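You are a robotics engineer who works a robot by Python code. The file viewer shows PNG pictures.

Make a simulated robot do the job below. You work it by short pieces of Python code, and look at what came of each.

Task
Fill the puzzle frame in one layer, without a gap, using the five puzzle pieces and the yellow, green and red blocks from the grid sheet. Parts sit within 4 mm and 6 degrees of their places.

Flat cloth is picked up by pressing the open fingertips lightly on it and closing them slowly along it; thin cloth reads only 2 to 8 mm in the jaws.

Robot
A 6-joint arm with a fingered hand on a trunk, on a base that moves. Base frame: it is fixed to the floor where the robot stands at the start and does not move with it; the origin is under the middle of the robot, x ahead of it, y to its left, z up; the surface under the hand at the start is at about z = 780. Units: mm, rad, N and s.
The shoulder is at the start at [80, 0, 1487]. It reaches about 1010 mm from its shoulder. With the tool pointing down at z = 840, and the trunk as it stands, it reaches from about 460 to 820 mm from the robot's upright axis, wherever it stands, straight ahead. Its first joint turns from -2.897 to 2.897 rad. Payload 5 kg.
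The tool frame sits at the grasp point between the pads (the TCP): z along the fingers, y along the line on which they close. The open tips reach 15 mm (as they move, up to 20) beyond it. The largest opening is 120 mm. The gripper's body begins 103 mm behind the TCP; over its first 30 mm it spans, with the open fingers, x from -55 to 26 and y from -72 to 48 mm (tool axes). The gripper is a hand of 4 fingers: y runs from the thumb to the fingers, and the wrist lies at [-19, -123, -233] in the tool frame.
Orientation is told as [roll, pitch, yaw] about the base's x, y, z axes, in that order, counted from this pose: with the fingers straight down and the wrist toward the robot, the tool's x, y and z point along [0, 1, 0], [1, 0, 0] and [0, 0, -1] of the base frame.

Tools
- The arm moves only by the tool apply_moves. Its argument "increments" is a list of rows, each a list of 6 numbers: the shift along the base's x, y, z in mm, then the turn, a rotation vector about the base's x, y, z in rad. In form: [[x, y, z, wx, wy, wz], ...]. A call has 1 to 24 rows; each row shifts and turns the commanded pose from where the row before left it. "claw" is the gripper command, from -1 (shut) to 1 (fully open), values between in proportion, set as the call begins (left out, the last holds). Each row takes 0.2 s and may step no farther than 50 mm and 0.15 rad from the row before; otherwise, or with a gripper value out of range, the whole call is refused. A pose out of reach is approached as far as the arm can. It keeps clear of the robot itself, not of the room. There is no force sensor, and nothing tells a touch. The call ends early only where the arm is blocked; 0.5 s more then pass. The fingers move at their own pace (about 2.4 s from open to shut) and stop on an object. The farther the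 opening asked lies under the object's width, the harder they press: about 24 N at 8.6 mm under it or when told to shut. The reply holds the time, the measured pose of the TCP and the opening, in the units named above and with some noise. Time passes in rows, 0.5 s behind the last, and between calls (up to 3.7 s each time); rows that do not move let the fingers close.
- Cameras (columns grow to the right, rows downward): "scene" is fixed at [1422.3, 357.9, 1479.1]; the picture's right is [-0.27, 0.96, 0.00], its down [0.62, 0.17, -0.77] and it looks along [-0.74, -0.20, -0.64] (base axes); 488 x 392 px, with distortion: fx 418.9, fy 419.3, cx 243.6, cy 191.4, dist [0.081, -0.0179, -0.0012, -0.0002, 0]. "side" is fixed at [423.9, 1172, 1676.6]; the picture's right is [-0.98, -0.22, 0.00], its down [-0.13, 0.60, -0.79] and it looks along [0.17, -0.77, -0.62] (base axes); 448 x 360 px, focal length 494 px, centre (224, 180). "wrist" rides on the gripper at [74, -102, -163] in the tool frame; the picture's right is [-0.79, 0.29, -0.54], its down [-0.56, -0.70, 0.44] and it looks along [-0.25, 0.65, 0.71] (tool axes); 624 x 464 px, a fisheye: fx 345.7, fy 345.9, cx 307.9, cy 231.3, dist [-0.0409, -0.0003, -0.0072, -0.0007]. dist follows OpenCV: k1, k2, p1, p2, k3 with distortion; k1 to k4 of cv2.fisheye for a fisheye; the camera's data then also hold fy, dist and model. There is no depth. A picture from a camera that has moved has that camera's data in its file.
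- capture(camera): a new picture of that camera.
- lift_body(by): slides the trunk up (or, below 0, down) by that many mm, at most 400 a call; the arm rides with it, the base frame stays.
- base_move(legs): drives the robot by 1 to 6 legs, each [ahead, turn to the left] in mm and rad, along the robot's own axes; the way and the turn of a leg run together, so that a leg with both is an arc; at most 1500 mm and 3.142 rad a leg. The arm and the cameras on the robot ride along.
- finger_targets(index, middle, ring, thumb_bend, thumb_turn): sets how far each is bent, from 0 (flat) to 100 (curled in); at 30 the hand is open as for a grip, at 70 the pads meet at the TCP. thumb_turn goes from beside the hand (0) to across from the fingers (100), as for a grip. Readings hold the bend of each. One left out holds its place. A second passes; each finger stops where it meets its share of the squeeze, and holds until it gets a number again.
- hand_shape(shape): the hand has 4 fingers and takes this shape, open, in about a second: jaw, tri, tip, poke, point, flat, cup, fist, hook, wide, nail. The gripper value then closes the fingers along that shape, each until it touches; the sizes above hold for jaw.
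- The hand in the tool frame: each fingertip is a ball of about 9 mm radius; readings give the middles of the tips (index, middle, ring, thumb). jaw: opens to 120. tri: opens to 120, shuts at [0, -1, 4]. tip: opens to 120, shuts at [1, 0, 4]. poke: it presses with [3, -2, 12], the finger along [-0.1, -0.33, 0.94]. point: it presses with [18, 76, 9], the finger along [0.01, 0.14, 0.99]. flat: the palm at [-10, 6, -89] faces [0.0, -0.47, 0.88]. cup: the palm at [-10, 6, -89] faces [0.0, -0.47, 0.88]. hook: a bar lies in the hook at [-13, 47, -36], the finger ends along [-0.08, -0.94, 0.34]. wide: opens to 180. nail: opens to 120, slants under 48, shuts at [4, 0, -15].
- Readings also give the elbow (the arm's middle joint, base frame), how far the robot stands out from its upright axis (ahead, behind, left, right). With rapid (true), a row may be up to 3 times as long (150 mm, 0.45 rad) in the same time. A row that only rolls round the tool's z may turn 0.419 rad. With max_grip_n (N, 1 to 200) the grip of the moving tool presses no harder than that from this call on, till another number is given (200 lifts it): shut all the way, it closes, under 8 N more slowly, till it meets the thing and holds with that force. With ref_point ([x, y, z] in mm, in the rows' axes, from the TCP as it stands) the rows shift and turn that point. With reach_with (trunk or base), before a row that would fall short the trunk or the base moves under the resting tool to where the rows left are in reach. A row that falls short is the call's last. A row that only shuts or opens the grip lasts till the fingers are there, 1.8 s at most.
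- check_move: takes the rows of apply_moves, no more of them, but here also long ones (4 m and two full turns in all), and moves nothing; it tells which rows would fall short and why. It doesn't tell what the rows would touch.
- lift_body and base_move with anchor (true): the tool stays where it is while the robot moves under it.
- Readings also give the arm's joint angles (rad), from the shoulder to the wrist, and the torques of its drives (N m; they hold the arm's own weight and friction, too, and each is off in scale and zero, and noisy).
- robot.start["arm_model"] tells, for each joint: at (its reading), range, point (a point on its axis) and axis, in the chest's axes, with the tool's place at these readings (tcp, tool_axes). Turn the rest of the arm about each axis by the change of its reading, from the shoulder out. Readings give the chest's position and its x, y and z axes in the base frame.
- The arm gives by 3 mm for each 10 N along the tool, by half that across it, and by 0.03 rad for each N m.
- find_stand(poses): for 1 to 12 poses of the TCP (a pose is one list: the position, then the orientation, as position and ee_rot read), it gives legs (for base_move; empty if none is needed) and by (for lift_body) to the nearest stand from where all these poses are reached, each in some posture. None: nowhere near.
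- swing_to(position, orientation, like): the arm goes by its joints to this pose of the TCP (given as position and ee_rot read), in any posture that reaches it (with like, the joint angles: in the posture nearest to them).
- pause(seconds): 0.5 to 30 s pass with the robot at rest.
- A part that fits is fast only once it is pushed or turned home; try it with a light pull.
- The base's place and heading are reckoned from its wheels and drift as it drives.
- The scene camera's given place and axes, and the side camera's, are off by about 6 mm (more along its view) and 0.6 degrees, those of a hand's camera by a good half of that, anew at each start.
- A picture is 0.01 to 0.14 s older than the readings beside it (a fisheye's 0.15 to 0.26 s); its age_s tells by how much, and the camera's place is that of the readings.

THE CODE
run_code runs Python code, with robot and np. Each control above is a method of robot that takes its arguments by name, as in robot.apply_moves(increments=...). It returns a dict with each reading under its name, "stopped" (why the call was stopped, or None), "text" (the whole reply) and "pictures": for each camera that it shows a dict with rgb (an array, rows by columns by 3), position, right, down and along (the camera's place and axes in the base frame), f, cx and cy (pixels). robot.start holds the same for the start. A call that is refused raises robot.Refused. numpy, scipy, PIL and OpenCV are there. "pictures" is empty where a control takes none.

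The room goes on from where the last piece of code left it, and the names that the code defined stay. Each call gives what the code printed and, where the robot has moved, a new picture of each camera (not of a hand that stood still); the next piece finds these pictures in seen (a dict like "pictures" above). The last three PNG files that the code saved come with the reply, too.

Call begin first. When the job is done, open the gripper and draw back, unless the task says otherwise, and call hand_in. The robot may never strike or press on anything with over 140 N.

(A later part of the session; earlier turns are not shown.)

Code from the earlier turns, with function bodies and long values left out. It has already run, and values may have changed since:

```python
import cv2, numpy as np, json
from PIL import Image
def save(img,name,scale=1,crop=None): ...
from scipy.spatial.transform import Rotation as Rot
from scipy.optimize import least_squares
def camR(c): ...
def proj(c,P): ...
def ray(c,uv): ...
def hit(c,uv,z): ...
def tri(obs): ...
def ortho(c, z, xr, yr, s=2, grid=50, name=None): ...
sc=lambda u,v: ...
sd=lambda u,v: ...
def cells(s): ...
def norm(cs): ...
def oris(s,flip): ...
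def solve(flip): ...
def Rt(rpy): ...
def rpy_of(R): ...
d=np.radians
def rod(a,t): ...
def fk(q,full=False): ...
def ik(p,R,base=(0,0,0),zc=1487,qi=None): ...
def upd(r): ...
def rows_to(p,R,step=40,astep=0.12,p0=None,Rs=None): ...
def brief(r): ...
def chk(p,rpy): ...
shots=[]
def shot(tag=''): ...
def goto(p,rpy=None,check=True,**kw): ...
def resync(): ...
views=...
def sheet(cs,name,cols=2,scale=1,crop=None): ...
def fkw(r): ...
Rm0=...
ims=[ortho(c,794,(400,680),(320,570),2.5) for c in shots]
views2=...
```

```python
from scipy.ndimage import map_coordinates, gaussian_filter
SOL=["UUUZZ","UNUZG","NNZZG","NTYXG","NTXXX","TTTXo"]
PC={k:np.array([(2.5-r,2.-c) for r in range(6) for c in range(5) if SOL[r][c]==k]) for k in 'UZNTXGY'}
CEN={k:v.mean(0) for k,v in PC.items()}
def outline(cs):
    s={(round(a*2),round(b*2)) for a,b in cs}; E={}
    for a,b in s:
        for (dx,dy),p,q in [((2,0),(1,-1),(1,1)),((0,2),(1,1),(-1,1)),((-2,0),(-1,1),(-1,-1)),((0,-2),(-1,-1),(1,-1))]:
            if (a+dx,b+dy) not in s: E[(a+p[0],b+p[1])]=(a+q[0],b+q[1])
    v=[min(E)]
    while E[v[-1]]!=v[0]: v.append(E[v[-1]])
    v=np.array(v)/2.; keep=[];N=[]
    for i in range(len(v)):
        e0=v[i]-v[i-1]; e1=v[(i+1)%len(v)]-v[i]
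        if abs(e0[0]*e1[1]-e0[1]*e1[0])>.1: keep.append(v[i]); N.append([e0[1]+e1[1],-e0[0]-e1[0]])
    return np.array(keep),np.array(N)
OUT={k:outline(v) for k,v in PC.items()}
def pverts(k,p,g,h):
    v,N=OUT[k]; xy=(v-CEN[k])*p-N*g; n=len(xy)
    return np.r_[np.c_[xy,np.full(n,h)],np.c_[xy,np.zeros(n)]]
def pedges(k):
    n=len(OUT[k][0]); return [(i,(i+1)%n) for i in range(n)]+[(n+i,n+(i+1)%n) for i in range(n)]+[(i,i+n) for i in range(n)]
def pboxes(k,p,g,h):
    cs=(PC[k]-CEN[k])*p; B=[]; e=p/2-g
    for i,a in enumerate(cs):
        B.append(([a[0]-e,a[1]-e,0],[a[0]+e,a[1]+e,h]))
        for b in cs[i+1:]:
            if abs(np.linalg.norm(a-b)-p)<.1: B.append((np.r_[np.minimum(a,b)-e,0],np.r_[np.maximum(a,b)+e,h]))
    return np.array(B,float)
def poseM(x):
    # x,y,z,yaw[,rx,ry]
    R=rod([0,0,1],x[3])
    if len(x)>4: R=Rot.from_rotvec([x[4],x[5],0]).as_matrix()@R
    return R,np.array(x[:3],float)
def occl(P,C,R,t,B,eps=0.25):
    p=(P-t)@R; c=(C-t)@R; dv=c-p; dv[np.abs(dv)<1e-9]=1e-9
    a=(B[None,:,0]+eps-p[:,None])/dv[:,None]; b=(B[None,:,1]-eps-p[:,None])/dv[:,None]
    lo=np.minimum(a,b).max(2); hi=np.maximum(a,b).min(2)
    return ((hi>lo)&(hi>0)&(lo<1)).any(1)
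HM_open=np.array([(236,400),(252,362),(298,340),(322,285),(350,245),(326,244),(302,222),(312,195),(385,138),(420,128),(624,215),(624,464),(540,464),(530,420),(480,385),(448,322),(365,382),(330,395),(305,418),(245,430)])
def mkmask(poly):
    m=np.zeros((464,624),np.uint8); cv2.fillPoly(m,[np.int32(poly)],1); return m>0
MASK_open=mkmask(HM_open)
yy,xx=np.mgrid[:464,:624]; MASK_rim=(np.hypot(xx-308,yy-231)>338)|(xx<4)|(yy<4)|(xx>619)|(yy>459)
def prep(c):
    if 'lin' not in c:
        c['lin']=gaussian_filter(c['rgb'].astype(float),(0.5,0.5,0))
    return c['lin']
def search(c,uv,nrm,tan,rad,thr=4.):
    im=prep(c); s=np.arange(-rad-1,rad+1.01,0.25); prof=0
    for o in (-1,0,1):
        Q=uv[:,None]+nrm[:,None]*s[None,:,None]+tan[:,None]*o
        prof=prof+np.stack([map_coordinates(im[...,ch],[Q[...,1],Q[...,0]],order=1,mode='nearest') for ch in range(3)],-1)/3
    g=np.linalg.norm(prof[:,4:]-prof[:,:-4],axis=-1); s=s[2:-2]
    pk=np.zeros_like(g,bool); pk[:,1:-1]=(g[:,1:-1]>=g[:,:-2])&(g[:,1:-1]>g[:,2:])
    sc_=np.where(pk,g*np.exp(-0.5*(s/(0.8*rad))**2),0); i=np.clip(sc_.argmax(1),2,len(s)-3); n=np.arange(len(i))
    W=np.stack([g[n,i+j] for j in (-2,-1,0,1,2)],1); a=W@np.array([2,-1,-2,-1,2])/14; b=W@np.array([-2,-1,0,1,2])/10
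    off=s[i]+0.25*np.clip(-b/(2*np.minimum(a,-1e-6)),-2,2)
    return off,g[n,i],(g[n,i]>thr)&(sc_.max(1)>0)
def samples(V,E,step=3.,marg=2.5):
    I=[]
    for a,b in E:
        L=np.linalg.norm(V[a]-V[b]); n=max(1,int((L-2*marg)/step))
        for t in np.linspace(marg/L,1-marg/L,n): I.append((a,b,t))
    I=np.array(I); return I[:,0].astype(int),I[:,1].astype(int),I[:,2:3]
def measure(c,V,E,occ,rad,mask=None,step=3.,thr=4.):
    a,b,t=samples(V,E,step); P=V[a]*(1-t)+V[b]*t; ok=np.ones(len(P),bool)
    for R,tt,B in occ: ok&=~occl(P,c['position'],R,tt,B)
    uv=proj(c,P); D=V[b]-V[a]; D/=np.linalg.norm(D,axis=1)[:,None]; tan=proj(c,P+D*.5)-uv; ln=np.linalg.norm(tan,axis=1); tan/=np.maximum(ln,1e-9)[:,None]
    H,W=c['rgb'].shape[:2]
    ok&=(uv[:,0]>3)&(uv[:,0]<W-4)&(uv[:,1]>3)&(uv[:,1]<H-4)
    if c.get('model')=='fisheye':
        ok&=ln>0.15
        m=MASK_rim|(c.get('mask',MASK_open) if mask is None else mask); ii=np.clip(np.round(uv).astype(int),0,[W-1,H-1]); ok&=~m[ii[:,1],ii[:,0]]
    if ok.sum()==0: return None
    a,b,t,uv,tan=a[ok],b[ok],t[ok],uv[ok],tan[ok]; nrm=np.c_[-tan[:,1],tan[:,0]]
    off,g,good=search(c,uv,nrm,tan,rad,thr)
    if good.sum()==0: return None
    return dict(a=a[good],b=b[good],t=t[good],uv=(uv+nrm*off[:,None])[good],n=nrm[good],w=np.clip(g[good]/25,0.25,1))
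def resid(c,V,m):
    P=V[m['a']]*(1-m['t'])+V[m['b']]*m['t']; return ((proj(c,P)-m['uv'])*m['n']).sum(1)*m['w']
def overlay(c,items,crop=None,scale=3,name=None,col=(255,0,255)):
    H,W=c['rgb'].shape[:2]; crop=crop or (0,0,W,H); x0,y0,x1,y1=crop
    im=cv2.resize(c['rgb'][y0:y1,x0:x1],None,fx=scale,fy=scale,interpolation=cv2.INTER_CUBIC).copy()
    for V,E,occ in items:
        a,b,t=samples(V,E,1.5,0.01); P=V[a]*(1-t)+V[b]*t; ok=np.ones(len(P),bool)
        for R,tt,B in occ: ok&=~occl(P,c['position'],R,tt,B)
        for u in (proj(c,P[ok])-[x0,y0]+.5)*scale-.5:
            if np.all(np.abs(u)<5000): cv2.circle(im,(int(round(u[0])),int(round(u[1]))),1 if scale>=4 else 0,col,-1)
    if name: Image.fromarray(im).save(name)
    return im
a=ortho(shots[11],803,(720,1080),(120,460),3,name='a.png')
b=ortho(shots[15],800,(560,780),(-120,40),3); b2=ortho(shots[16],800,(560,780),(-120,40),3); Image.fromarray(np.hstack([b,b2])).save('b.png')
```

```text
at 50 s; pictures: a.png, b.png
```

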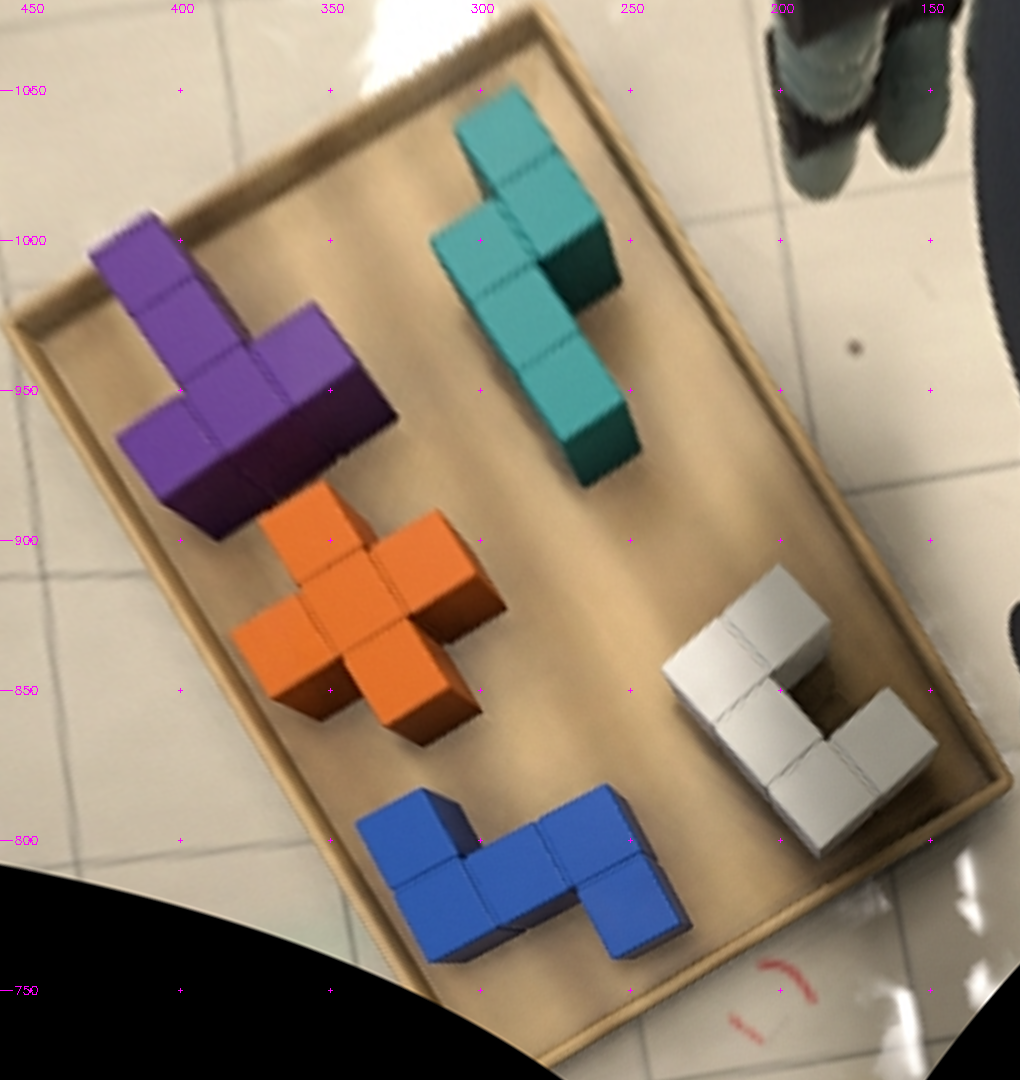

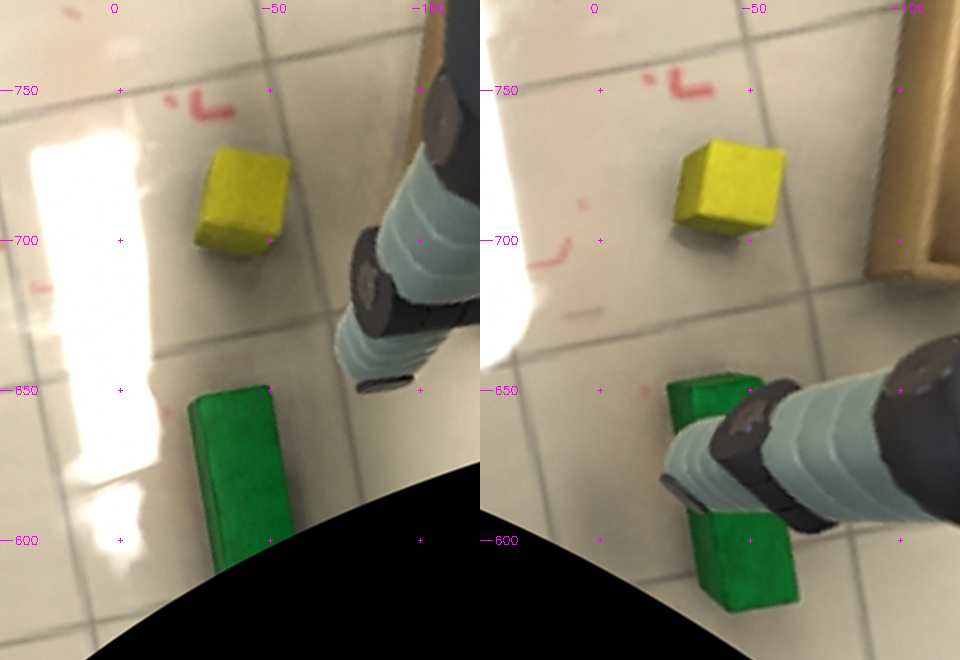

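```python
def adj(c,m,dv=None):
    # m: mount correction in camera axes (3 mm, 3 mrad); dv: per-view pose correction, world (3 mm, 3 mrad)
    Rc=camR(c).T; pos=c['position']+Rc@m[:3]; Rc=Rc@Rot.from_rotvec(np.array(m[3:6])/1000).as_matrix()
    if dv is not None:
        pos=pos+dv[:3]; Rc=Rot.from_rotvec(np.array(dv[3:])/1000).as_matrix()@Rc
    prep(c); o=dict(c); o['position']=pos; o['right'],o['down'],o['along']=Rc.T; return o
def pworld(k,x,dim):
    R,t=poseM(x); return pverts(k,*dim)@R.T+t
def pocc(k,x,dim):
    R,t=poseM(x); return (R,t,pboxes(k,*dim))
names='TNXZU'
init={'X':(879,341,32),'T':(960,388,34),'N':(996,284,33),'Z':(790,287,-60),'U':(846.5,195,129)}
tv=shots[7:15]
x=np.r_[np.zeros(6),[26,0.3,25,778],np.ravel([init[k] for k in names]),np.zeros(6*len(tv))]
def unpack(x):
    dim=x[6:9]; P={k:[x[10+3*i],x[11+3*i],x[9],d(x[12+3*i])] for i,k in enumerate(names)}
    return x[:6],dim,P,x[25:].reshape(-1,6)
for rad in (8,6,4,3,2,1.5):
    m,dim,P,DV=unpack(x); occ=[pocc(k,P[k],dim) for k in names]; M=[]
    for j,c in enumerate(tv):
        cc=adj(c,m,DV[j])
        for k in names:
            me=measure(cc,pworld(k,P[k],dim),pedges(k),occ,rad)
            if me: M.append((j,k,me))
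    def f(x):
        m,dim,P,DV=unpack(x); cs=[adj(c,m,DV[j]) for j,c in enumerate(tv)]; V={k:pworld(k,P[k],dim) for k in names}
        e=np.concatenate([resid(cs[j],V[k],me) for j,k,me in M]); s=rad/5; e=e/np.sqrt(np.sqrt(1+(e/s)**2)+1)*1.414
        return np.r_[e*0.7,m[:3]/4,m[3:]/8,(DV/[.7,.7,.7,1.5,1.5,1.5]).ravel()]
    s=least_squares(f,x,max_nfev=8); x=s.x; print(rad,x[:10],np.sqrt(np.mean(s.fun**2)),len(s.fun))
m,dim,P,DV=unpack(x); print(P); print(DV)
occ=[pocc(k,P[k],dim) for k in names]
overlay(adj(tv[4],m,DV[4]),[(pworld(k,P[k],dim),pedges(k),occ) for k in names],(0,50,300,400),4,'a.png');
```

```text
8 [  2.851   2.197   0.608  -8.284  -0.233   0.602  26.782   0.845  24.582 782.301] 0.875891855895047 4580
6 [  3.109   2.304   0.765  -8.495   0.468  -0.668  26.738   0.868  24.816 782.699] 0.5879035526894345 4781
4 [  2.983   2.621   0.481  -6.871   1.685  -0.824  26.712   0.847  24.725 783.256] 0.3460779646389201 4776
3 [  2.986   2.659   0.45   -6.687   2.018  -0.517  26.707   0.84   24.729 783.381] 0.27655494850698675 4771
2 [  2.975   2.733   0.385  -6.353   2.244  -0.18   26.702   0.82   24.735 783.443] 0.2196414278862832 4753
1.5 [  2.947   2.724   0.372  -6.354   2.338  -0.044  26.701   0.813  24.728 783.447] 0.1938921617329625 4730
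{'T': [np.float64(955.7082109395288), np.float64(379.25922251501044), np.float64(783.4472902720073), np.float64(0.6022354013469067)], 'N': [np.float64(988.0809414894399), np.float64(275.80967204472796), np.float64(783.4472902720073), np.float64(0.5773183174471271)], 'X': [np.float64(876.8016478040959), np.float64(332.5312011291471), np.float64(783.4472902720073), np.float64(0.5416330018949984)], 'Z': [np.float64(789.2279394520316), np.float64(279.93378417637416), np.float64(783.4472902720073), np.float64(-1.0868407020995037)], 'U': [np.float64(841.5552011675868), np.float64(190.03547491146963), np.float64(783.4472902720073), np.float64(2.286818440735705)]}
[[-0.203 -0.112  0.493 -0.124 -0.757 -0.72 ]
 [ 0.458 -0.386 -0.136 -0.795  0.12   0.393]
 [-0.611 -0.105  0.273 -0.037  0.422  0.273]
 [ 0.382  0.305 -0.127  0.464 -0.442 -0.048]
 [ 0.408  0.065 -0.656 -0.39  -0.068  0.752]
 [-0.079 -0.046 -0.057 -0.011  0.235  0.155]
 [-0.327 -0.115  0.345  0.139  0.141 -0.899]
 [-0.028  0.393 -0.135  0.274  0.143 -0.062]]
at 50 s; pictures: a.png
```

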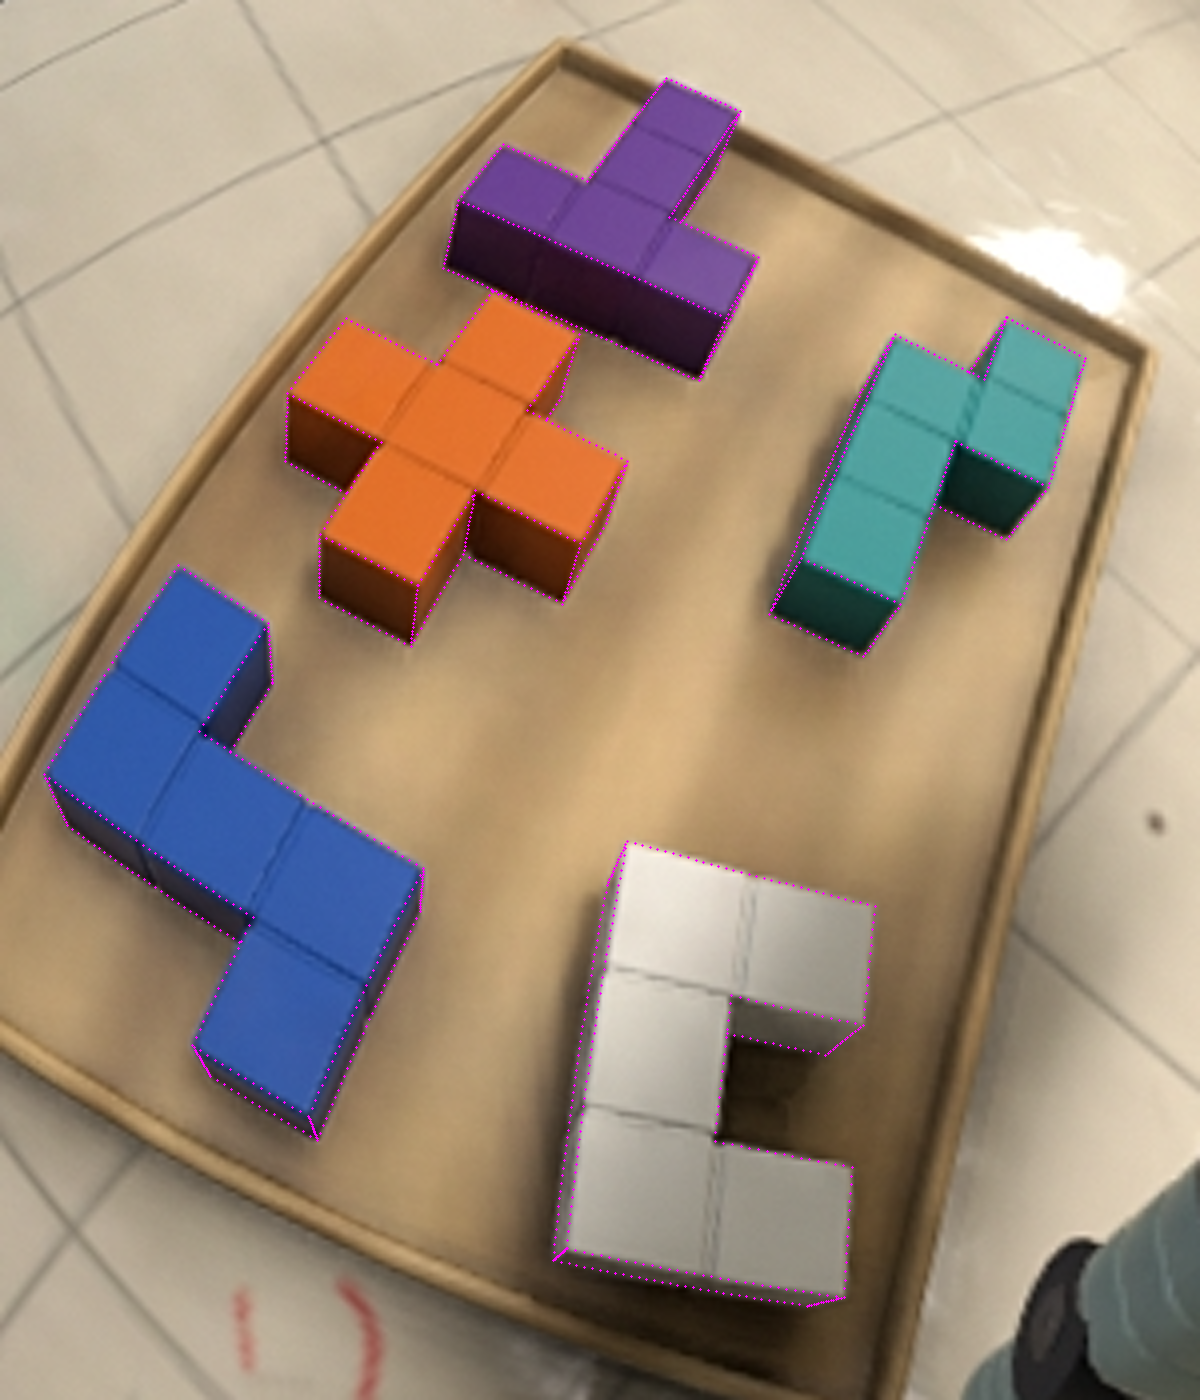

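```python
xt=x.copy()
# frame dims: Lo,Wo (outer half), Li,Wi (inner half), depth (top to floor), su,sv (socket block edges), cu,cv,cr
def fverts(D):
    Lo,Wo,Li,Wi,dep,su,sv,cu,cv,cr=D
    V=[(Lo,Wo,0),(Lo,-Wo,0),(-Lo,-Wo,0),(-Lo,Wo,0),
       (Li,Wi,-dep),(Li,-Wi,-dep),(su,-Wi,-dep),(su,sv,-dep),(-Li,sv,-dep),(-Li,Wi,-dep),
       (su,-Wi,0),(su,sv,0),(-Li,sv,0)]
    V+=[(cu+cr*np.cos(a),cv+cr*np.sin(a),0) for a in np.arange(24)*np.pi/12]
    return np.array(V,float)
FE_out=[(0,1),(1,2),(2,3),(3,0)]; FE_floor=[(4,5),(5,6),(6,7),(7,8),(8,9),(9,4)]; FE_sock=[(10,11),(11,12)]; FE_circ=[(13+i,13+(i+1)%24) for i in range(24)]
FE=FE_out+FE_floor+FE_sock+FE_circ
def fboxes(D):
    Lo,Wo,Li,Wi,dep,su,sv,cu,cv,cr=D; z=-dep-6
    return np.array([([Li,-Wo,z],[Lo,Wo,0]),([-Lo,-Wo,z],[-Li,Wo,0]),([-Lo,Wi,z],[Lo,Wo,0]),([-Lo,-Wo,z],[Lo,-Wi,0]),([-Lo,-Wo,z],[su,sv,0])],float)
def fworld(x,D):
    R,t=poseM(x); return fverts(D)@R.T+t
def focc(x,D):
    R,t=poseM(x); return (R,t,fboxes(D))
def samples(V,E,step=3.,marg=2.5):
    I=[]
    for a,b in E:
        L=np.linalg.norm(V[a]-V[b])
        if L<6: I.append((a,b,.5)); continue
        n=max(1,int((L-2*marg)/step))
        for t in np.linspace(marg/L,1-marg/L,n): I.append((a,b,t))
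    I=np.array(I); return I[:,0].astype(int),I[:,1].astype(int),I[:,2:3]
fv=shots[:7]; MOUNT=xt[:6].copy()
ims=[ortho(adj(c,MOUNT),798,(400,680),(320,570),2.5) for c in fv]
sheet(ims[:6],'a.png',3)
```

```text
at 50 s; pictures: a.png
```

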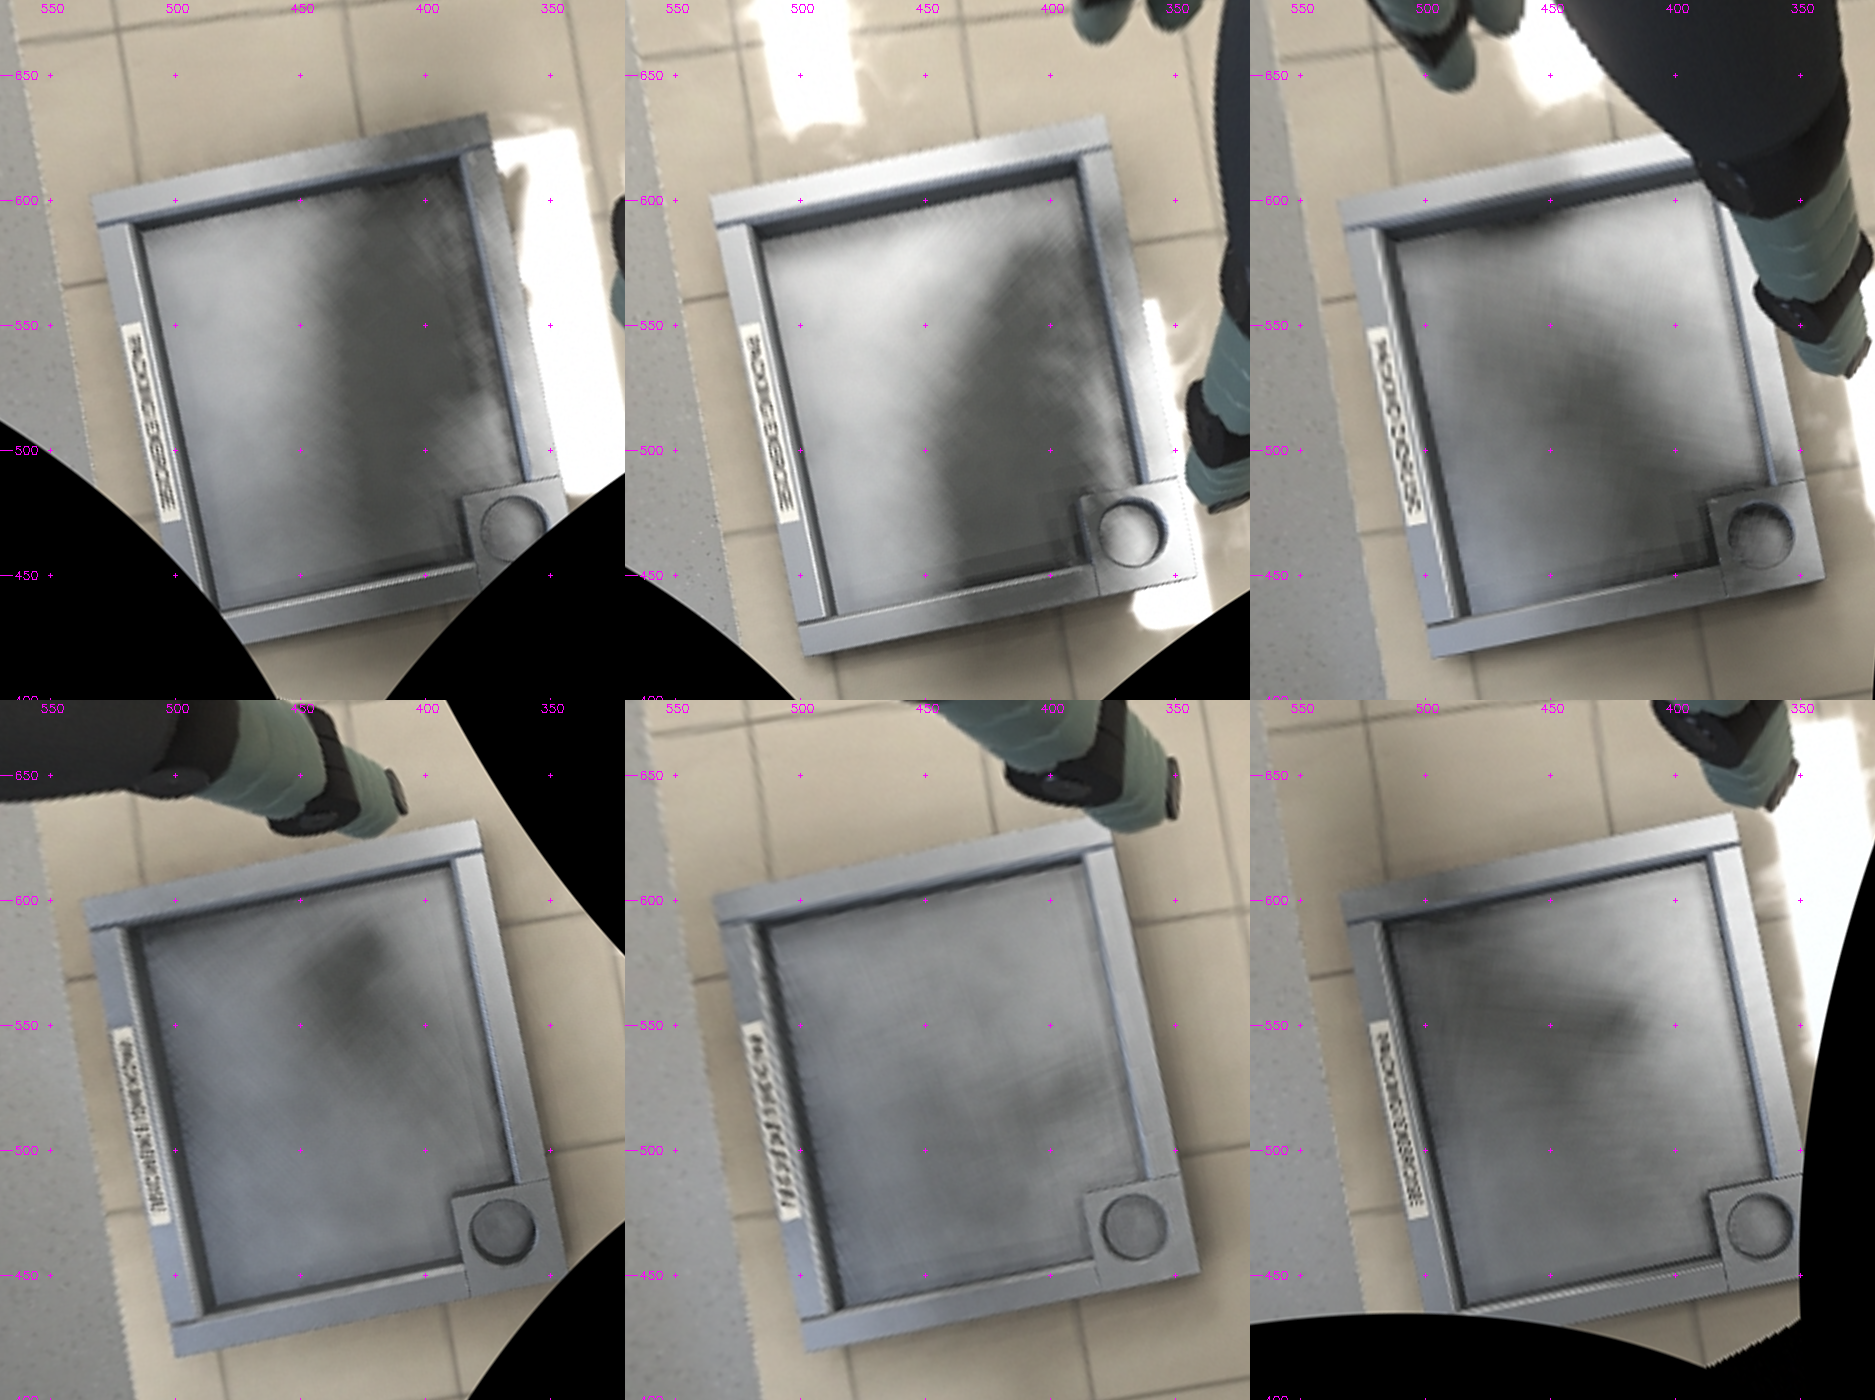

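```python
from scipy.sparse import lil_matrix
def rob(e,s): return e/np.sqrt(np.sqrt(1+(e/s)**2)+1)*1.414
x=np.r_[xt,[526,438.5,798,11.3],[93,80,80.5,67.3,12,-53.6,-40.3,-68,-54.5,13.3],np.zeros(6*7)]; n0=len(xt)
def unp2(x):
    y=x[n0:]; return [y[0],y[1],y[2],d(y[3])],y[4:14],y[14:].reshape(-1,6)
for it,rad in enumerate((5,4,3,2,1.5,1.5)):
    m,dim,P,DV=unpack(x[:n0]); occ=[pocc(k,P[k],dim) for k in names]; M=[]
    for j,c in enumerate(tv):
        cc=adj(c,m,DV[j])
        for k in names:
            me=measure(cc,pworld(k,P[k],dim),pedges(k),occ,1.5)
            if me: M.append((j,k,me))
    FX,FD,FV=unp2(x); EE=FE_out+FE_sock+FE_circ+(FE_floor if it>1 else [])
    MF=[measure(adj(c,m,FV[j]),fworld(FX,FD),EE,[focc(FX,FD)],rad,step=2) for j,c in enumerate(fv)]
    FD0=FD.copy()
    def f(x):
        m,dim,P,DV=unpack(x[:n0]); cs=[adj(c,m,DV[j]) for j,c in enumerate(tv)]; V={k:pworld(k,P[k],dim) for k in names}
        e=np.concatenate([resid(cs[j],V[k],me) for j,k,me in M])
        FX,FD,FV=unp2(x); VF=fworld(FX,FD); e2=np.concatenate([resid(adj(c,m,FV[j]),VF,MF[j]) for j,c in enumerate(fv)])
        return np.r_[rob(e,.3)*1.2,rob(e2,rad/5)*1.2,m[:3]/4,m[3:]/8,(np.r_[DV,FV]/[.5,.5,.5,.8,.8,.8]).ravel(),(FD-FD0)*.1]
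    s=least_squares(f,x,max_nfev=6); x=s.x; print(rad,x[:10],x[n0:n0+14],np.sqrt(np.mean(s.fun**2)))
m,dim,P,DV=unpack(x[:n0]); FX,FD,FV=unp2(x); print(DV,FV,sep='\n'); xall=x.copy()
overlay(adj(fv[3],m,FV[3]),[(fworld(FX,FD),FE,[focc(FX,FD)])],(0,140,300,464),4,'a.png');
overlay(adj(fv[1],m,FV[1]),[(fworld(FX,FD),FE,[focc(FX,FD)])],(0,130,310,454),4,'b.png');
```

```text
5 [  2.695   2.199  -0.162  -7.707   1.586   0.829  26.736   0.811  24.788 783.28 ] [525.322 437.683 797.831  11.545  94.107  80.206  80.045  65.159  12.    -53.903 -39.741 -68.527 -53.818  14.205] 0.5120059525682346
4 [  2.603   2.136  -0.186  -7.824   1.824   0.839  26.74    0.811  24.79  783.249] [525.283 437.643 798.079  11.538  94.021  80.125  80.183  64.816  12.    -53.829 -39.708 -68.942 -54.495  15.243] 0.45657878304369337
3 [  2.459   1.983  -0.138  -8.489   2.27    0.105  26.73    0.811  24.789 783.21 ] [525.15  437.787 797.785  11.585  94.081  80.312  80.527  66.897  11.161 -53.778 -40.048 -69.12  -55.049  15.669] 0.45723303384370956
2 [  2.544   2.012  -0.147  -8.559   1.79    0.224  26.729   0.81   24.797 783.194] [525.121 437.675 797.817  11.585  94.101  80.286  80.763  67.47   11.913 -53.774 -39.945 -69.155 -55.019  15.835] 0.38453076921534757
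1.5 [  2.589   2.043  -0.185  -8.452   1.715   0.35   26.731   0.81   24.798 783.229] [525.128 437.578 798.005  11.589  94.051  80.22   80.803  67.662  12.191 -53.777 -39.848 -69.211 -54.981  15.944] 0.3616779135704463
1.5 [  2.622   2.045  -0.17   -8.48    1.588   0.437  26.731   0.811  24.799 783.227] [525.119 437.542 798.075  11.581  94.028  80.193  80.838  67.755  12.351 -53.761 -39.827 -69.202 -54.954  16.   ] 0.35989713337969587
[[-0.224 -0.062  0.715  0.005 -0.825 -0.767]
 [ 0.662 -0.316 -0.14  -0.387 -0.028  0.375]
 [-0.394 -0.036  0.162  0.076  0.046  0.247]
 [ 0.5    0.151 -0.32   0.149 -0.399 -0.029]
 [ 0.477 -0.083 -0.749 -0.232 -0.325  0.888]
 [ 0.026  0.385  0.097  0.417  0.052  0.182]
 [-0.761 -0.455  0.211 -0.159  0.37  -0.73 ]
 [-0.286  0.416  0.025  0.391 -0.298 -0.049]]
[[-0.094  1.558 -1.479  1.209  0.522 -0.352]
 [ 0.064 -1.045 -0.173 -0.912  0.746 -0.356]
 [ 0.936  0.02   0.307  0.125 -0.479 -0.187]
 [ 0.783 -1.298  0.691 -1.076 -0.897  0.612]
 [-0.65   0.534  0.1    0.301  0.33   0.144]
 [-1.     0.87   0.25   0.552  0.61  -0.514]
 [-0.037 -0.638  0.303 -0.355  0.008  0.489]]
at 50 s; pictures: a.png, b.png
```

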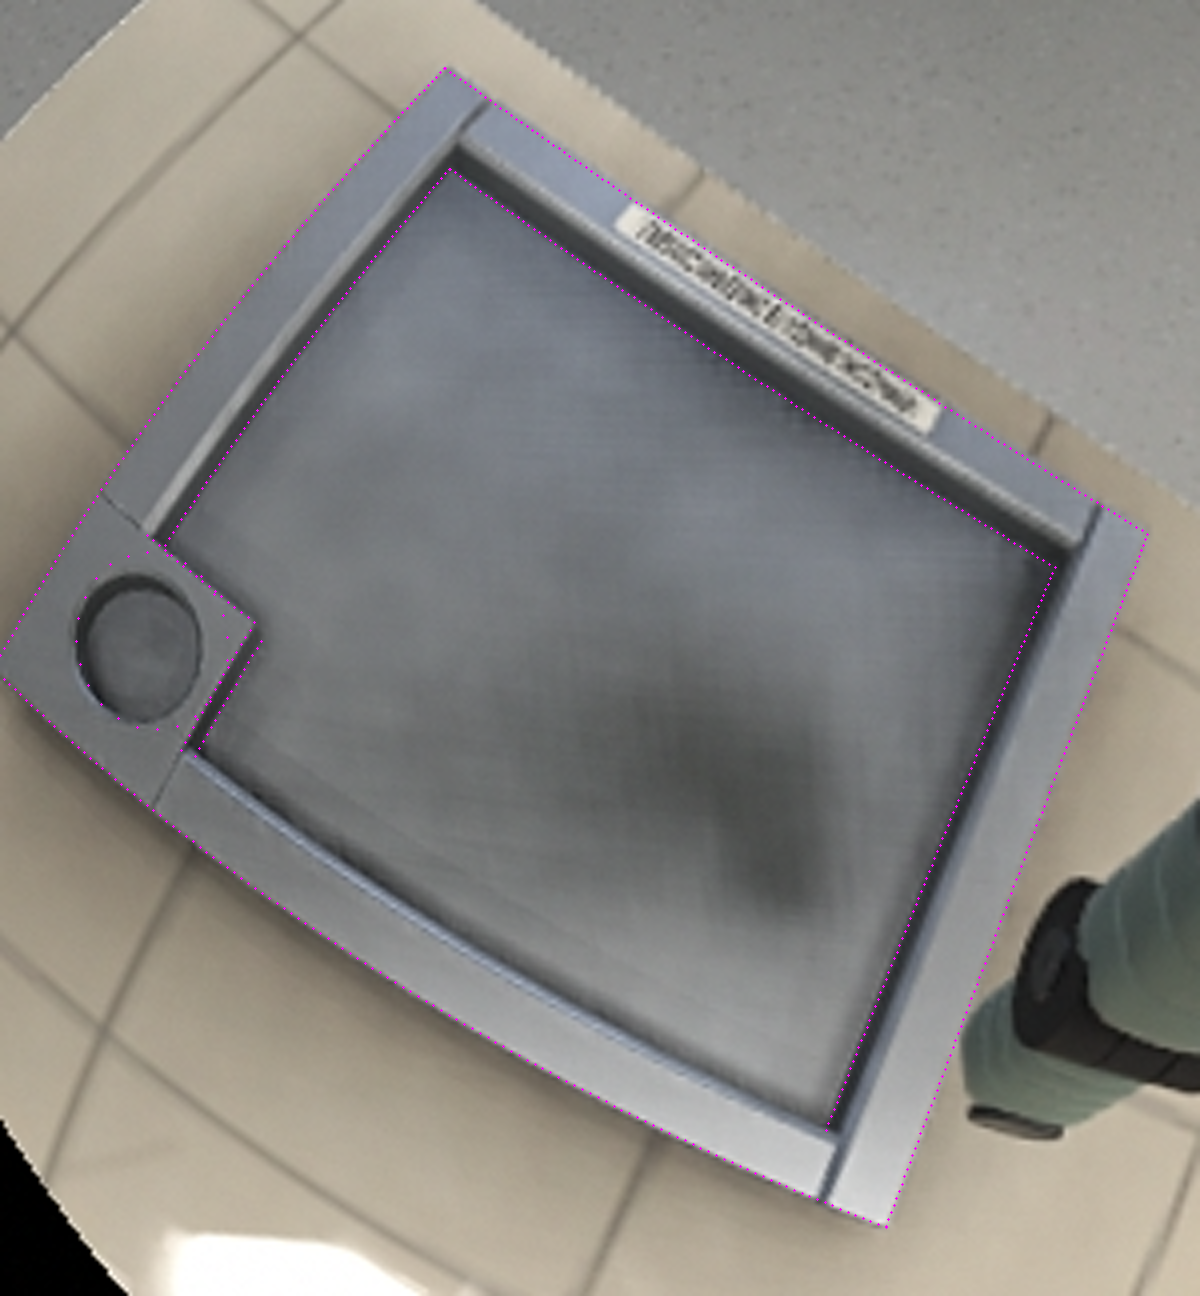

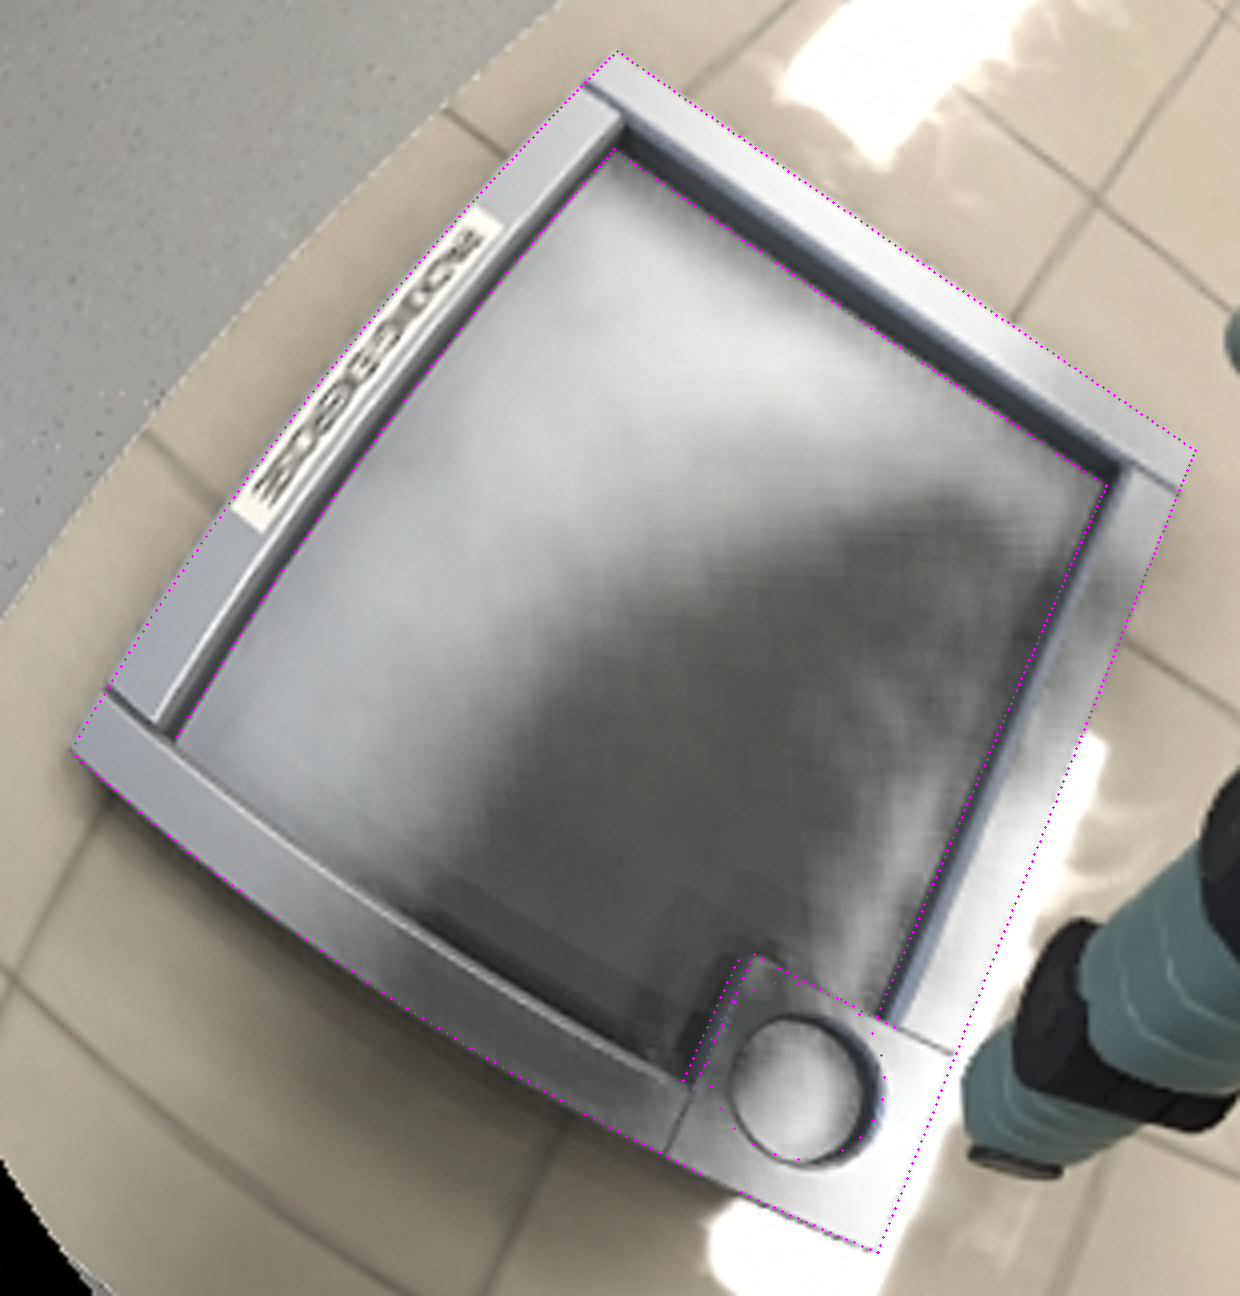

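```python
MOUNT=m.copy(); DIM=np.array([26.73,0.81,24.9])
def fortho(c,z,ur=(-105,105),vr=(-90,90),s=4,F=None,grid=None,name=None):
    R,t=poseM(FX if F is None else F)
    us=ur[1]-(np.arange(int((ur[1]-ur[0])*s))+.5)/s; vs=vr[1]-(np.arange(int((vr[1]-vr[0])*s))+.5)/s
    U,V=np.meshgrid(us,vs,indexing='ij'); Pw=np.stack([U,V,np.full_like(U,z)],-1)@R.T+t
    uv=proj(c,Pw).astype(np.float32); im=cv2.remap(c['rgb'],uv[...,0],uv[...,1],cv2.INTER_CUBIC).copy()
    if grid:
        for u in range(int(np.ceil(ur[0]/grid))*grid,int(ur[1])+1,grid):
            r=int((ur[1]-u)*s); cv2.putText(im,str(u),(0,r+4),0,0.4,(255,0,255),1)
            for v in range(int(np.ceil(vr[0]/grid))*grid,int(vr[1])+1,grid):
                cc=int((vr[1]-v)*s); cv2.drawMarker(im,(cc,r),(255,0,255),cv2.MARKER_CROSS,3,1)
                if u==int(np.ceil(ur[0]/grid))*grid: cv2.putText(im,str(v),(cc-10,12),0,0.4,(255,0,255),1)
    if name: Image.fromarray(im).save(name)
    return im
sheet([fortho(adj(fv[j],m,FV[j]),0,(-100,-45),(-85,-30),10,grid=10) for j in (1,2,3,4,5,6)],'a.png',3)
```

```text
at 50 s; pictures: a.png
```

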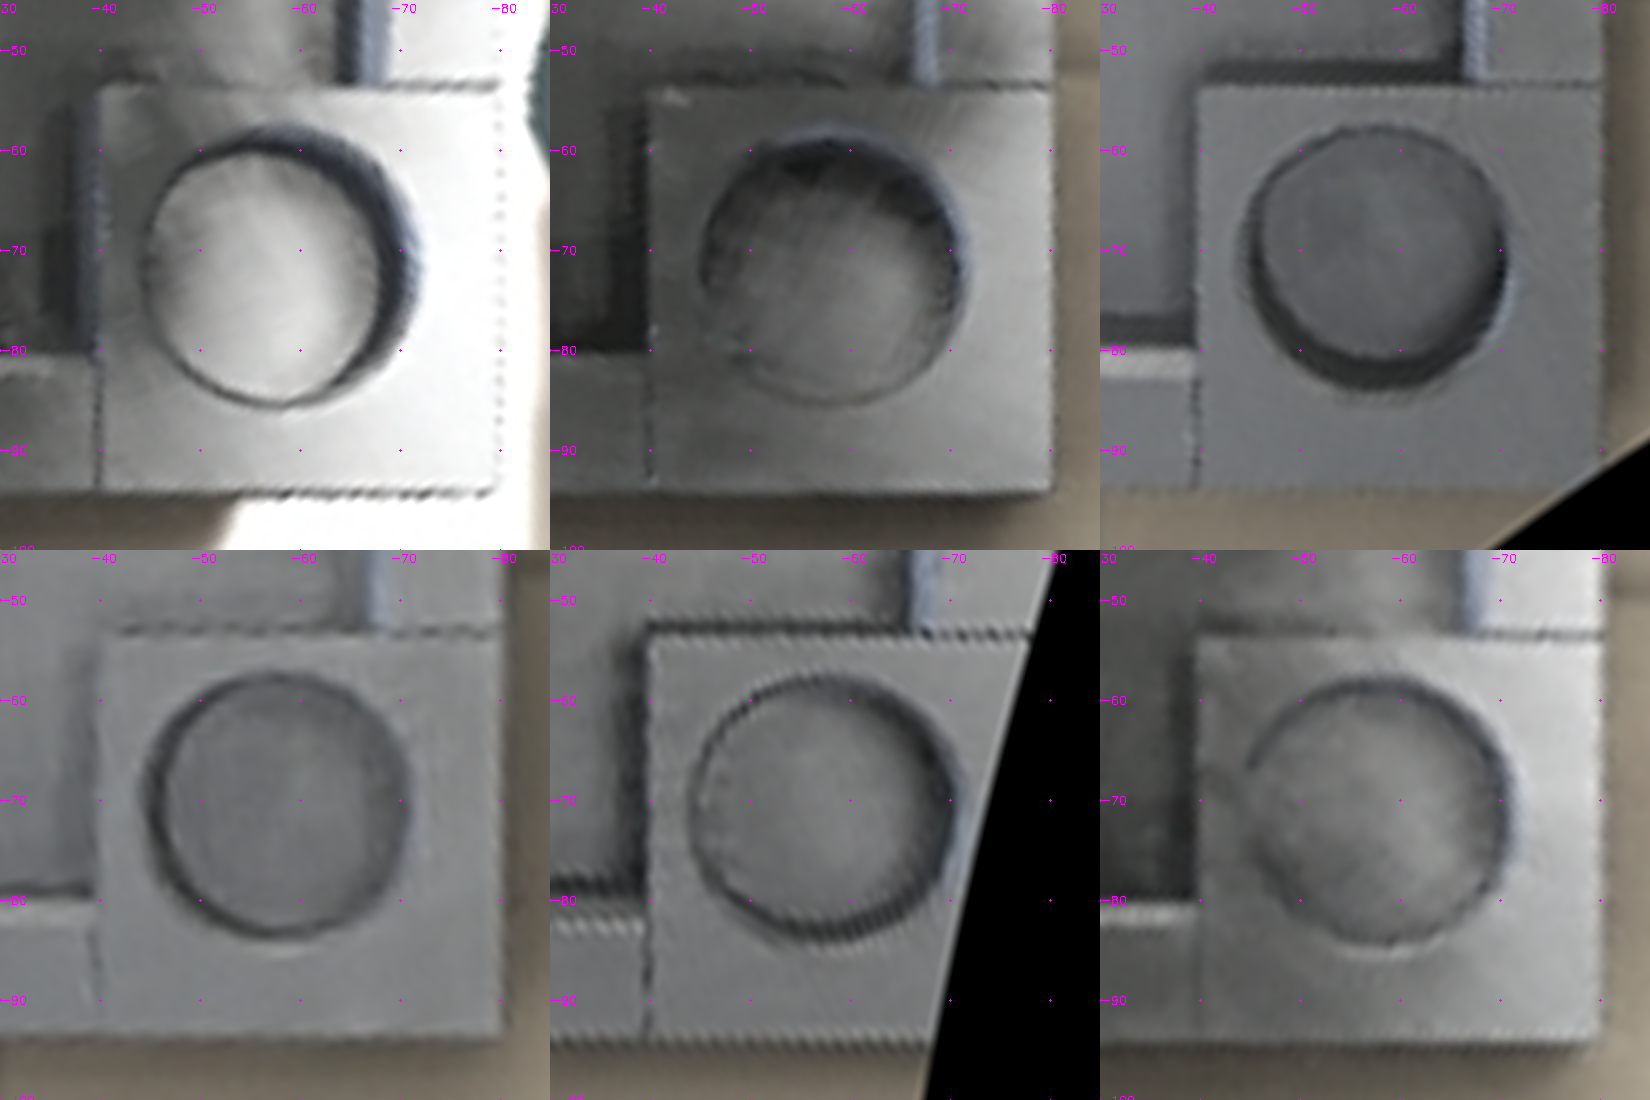

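```python
FD[7:10]=[-71.3,-57.8,13.5]
goto([720,60,950],[0,0,0])
HS={}; ims=[]; ims2=[]
for shp in ('tip','tri','nail'):
    r=robot.hand_shape(shape=shp); print(shp,r['width'],r['fingertips'],r['bend'])
    for cl in (0.6,0.3,-0.1,-0.4,-0.6):
        r=robot.apply_moves(increments=[[0]*6]*3,claw=cl); r=robot.pause(seconds=0.7); HS[shp,cl]=r; print(cl,r['width'],r['fingertips'],r['bend'])
        if cl in (0.3,-0.6):
            ims.append(robot.capture(camera='wrist')['pictures']['wrist']['rgb']); ims2.append(robot.capture(camera='side')['pictures']['side']['rgb'])
sheet(ims,'a.png',2); sheet(ims2,'b.png',2,4,(170,30,330,170))
```

```text
pos [719.5, 60.0, 951.7] rot [-0.005, 0.001, 0.002] w 120.0 q [-0.12, -0.017, 0.0, 2.012, -0.08, -1.354, 0.11] zc 1487.1 stop None
tip 113.3 [[0.0, 67.5, 3.1], [-12.0, -4.2, -53.8], [-32.8, -9.2, -59.6], [0.1, -69.9, 1.7]] [31.0, 92.0, 92.0, 30.0, 97.0]
0.6 96.4 [[-0.1, 55.6, 4.7], [-12.4, -4.0, -54.6], [-32.9, -8.1, -66.9], [1.5, -57.7, 4.4]] [38.0, 93.0, 95.0, 38.0, 98.0]
0.3 78.4 [[0.4, 47.4, 5.4], [-12.4, -4.0, -54.6], [-32.9, -8.1, -66.9], [-0.4, -48.6, 3.8]] [44.0, 93.0, 95.0, 44.0, 100.0]
-0.1 53.4 [[-0.1, 36.8, 5.6], [-12.4, -4.0, -54.6], [-32.9, -8.1, -66.9], [-0.1, -37.9, 3.2]] [51.0, 93.0, 95.0, 52.0, 100.0]
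-0.4 34.9 [[0.9, 26.7, 4.7], [-11.1, -4.8, -54.7], [-32.9, -8.1, -66.9], [0.0, -28.4, 3.8]] [57.0, 93.0, 95.0, 58.0, 100.0]
-0.6 25.7 [[1.0, 20.3, 3.6], [-10.9, -3.6, -55.0], [-33.0, -7.8, -64.6], [0.2, -22.8, 3.6]] [62.0, 93.0, 95.0, 62.0, 100.0]
tri 110.9 [[9.6, 67.3, 4.1], [-11.4, 63.6, 6.1], [-33.0, -7.8, -64.6], [-0.1, -68.7, 2.3]] [32.0, 33.0, 95.0, 34.0, 98.0]
0.6 97.1 [[11.0, 57.1, 4.7], [-11.4, 56.7, 5.1], [-33.0, -7.8, -64.6], [0.0, -58.1, 3.5]] [38.0, 38.0, 95.0, 38.0, 98.0]
0.3 79.0 [[11.1, 48.0, 5.1], [-10.7, 48.5, 4.7], [-33.0, -7.8, -64.6], [0.2, -49.4, 4.2]] [44.0, 44.0, 95.0, 44.0, 99.0]
-0.1 53.9 [[10.9, 36.1, 5.1], [-11.3, 36.3, 4.1], [-33.0, -7.8, -64.6], [0.3, -36.6, 4.0]] [52.0, 52.0, 95.0, 53.0, 100.0]
-0.4 36.7 [[11.1, 27.6, 4.8], [-11.9, 27.7, 4.8], [-32.9, -8.3, -66.1], [0.2, -27.1, 3.2]] [58.0, 58.0, 95.0, 58.0, 100.0]
-0.6 22.5 [[10.9, 22.1, 5.3], [-11.7, 21.9, 4.3], [-32.8, -7.4, -66.1], [-0.5, -22.4, 4.5]] [62.0, 62.0, 95.0, 63.0, 100.0]
nail 113.8 [[0.2, 67.1, 3.4], [-12.0, -4.0, -52.1], [-32.8, -7.4, -66.1], [0.1, -69.2, 3.3]] [31.0, 91.0, 95.0, 33.0, 98.0]
0.6 95.8 [[-0.2, 57.3, 5.1], [-10.8, -3.4, -55.1], [-32.8, -8.2, -66.3], [-0.1, -58.4, 3.2]] [37.0, 93.0, 95.0, 39.0, 98.0]
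0.3 77.5 [[0.0, 48.1, 4.5], [-10.8, -3.4, -55.1], [-32.8, -7.8, -66.0], [-0.3, -49.1, 3.4]] [43.0, 93.0, 95.0, 45.0, 99.0]
-0.1 54.3 [[0.8, 35.6, -10.2], [-11.0, -3.5, -56.9], [-32.8, -7.8, -66.0], [1.8, -36.2, -10.6]] [58.0, 93.0, 95.0, 42.0, 100.0]
-0.4 35.4 [[4.2, 26.9, -15.1], [-10.5, -4.4, -55.9], [-32.9, -7.7, -65.3], [3.1, -27.7, -16.1]] [70.0, 93.0, 95.0, 48.0, 100.0]
-0.6 24.5 [[4.8, 20.5, -15.0], [-10.3, -4.0, -56.3], [-32.9, -8.4, -64.8], [3.3, -21.9, -15.7]] [72.0, 93.0, 95.0, 48.0, 100.0]
at 87 s; pictures: scene, wrist, side, a.png, b.png
```

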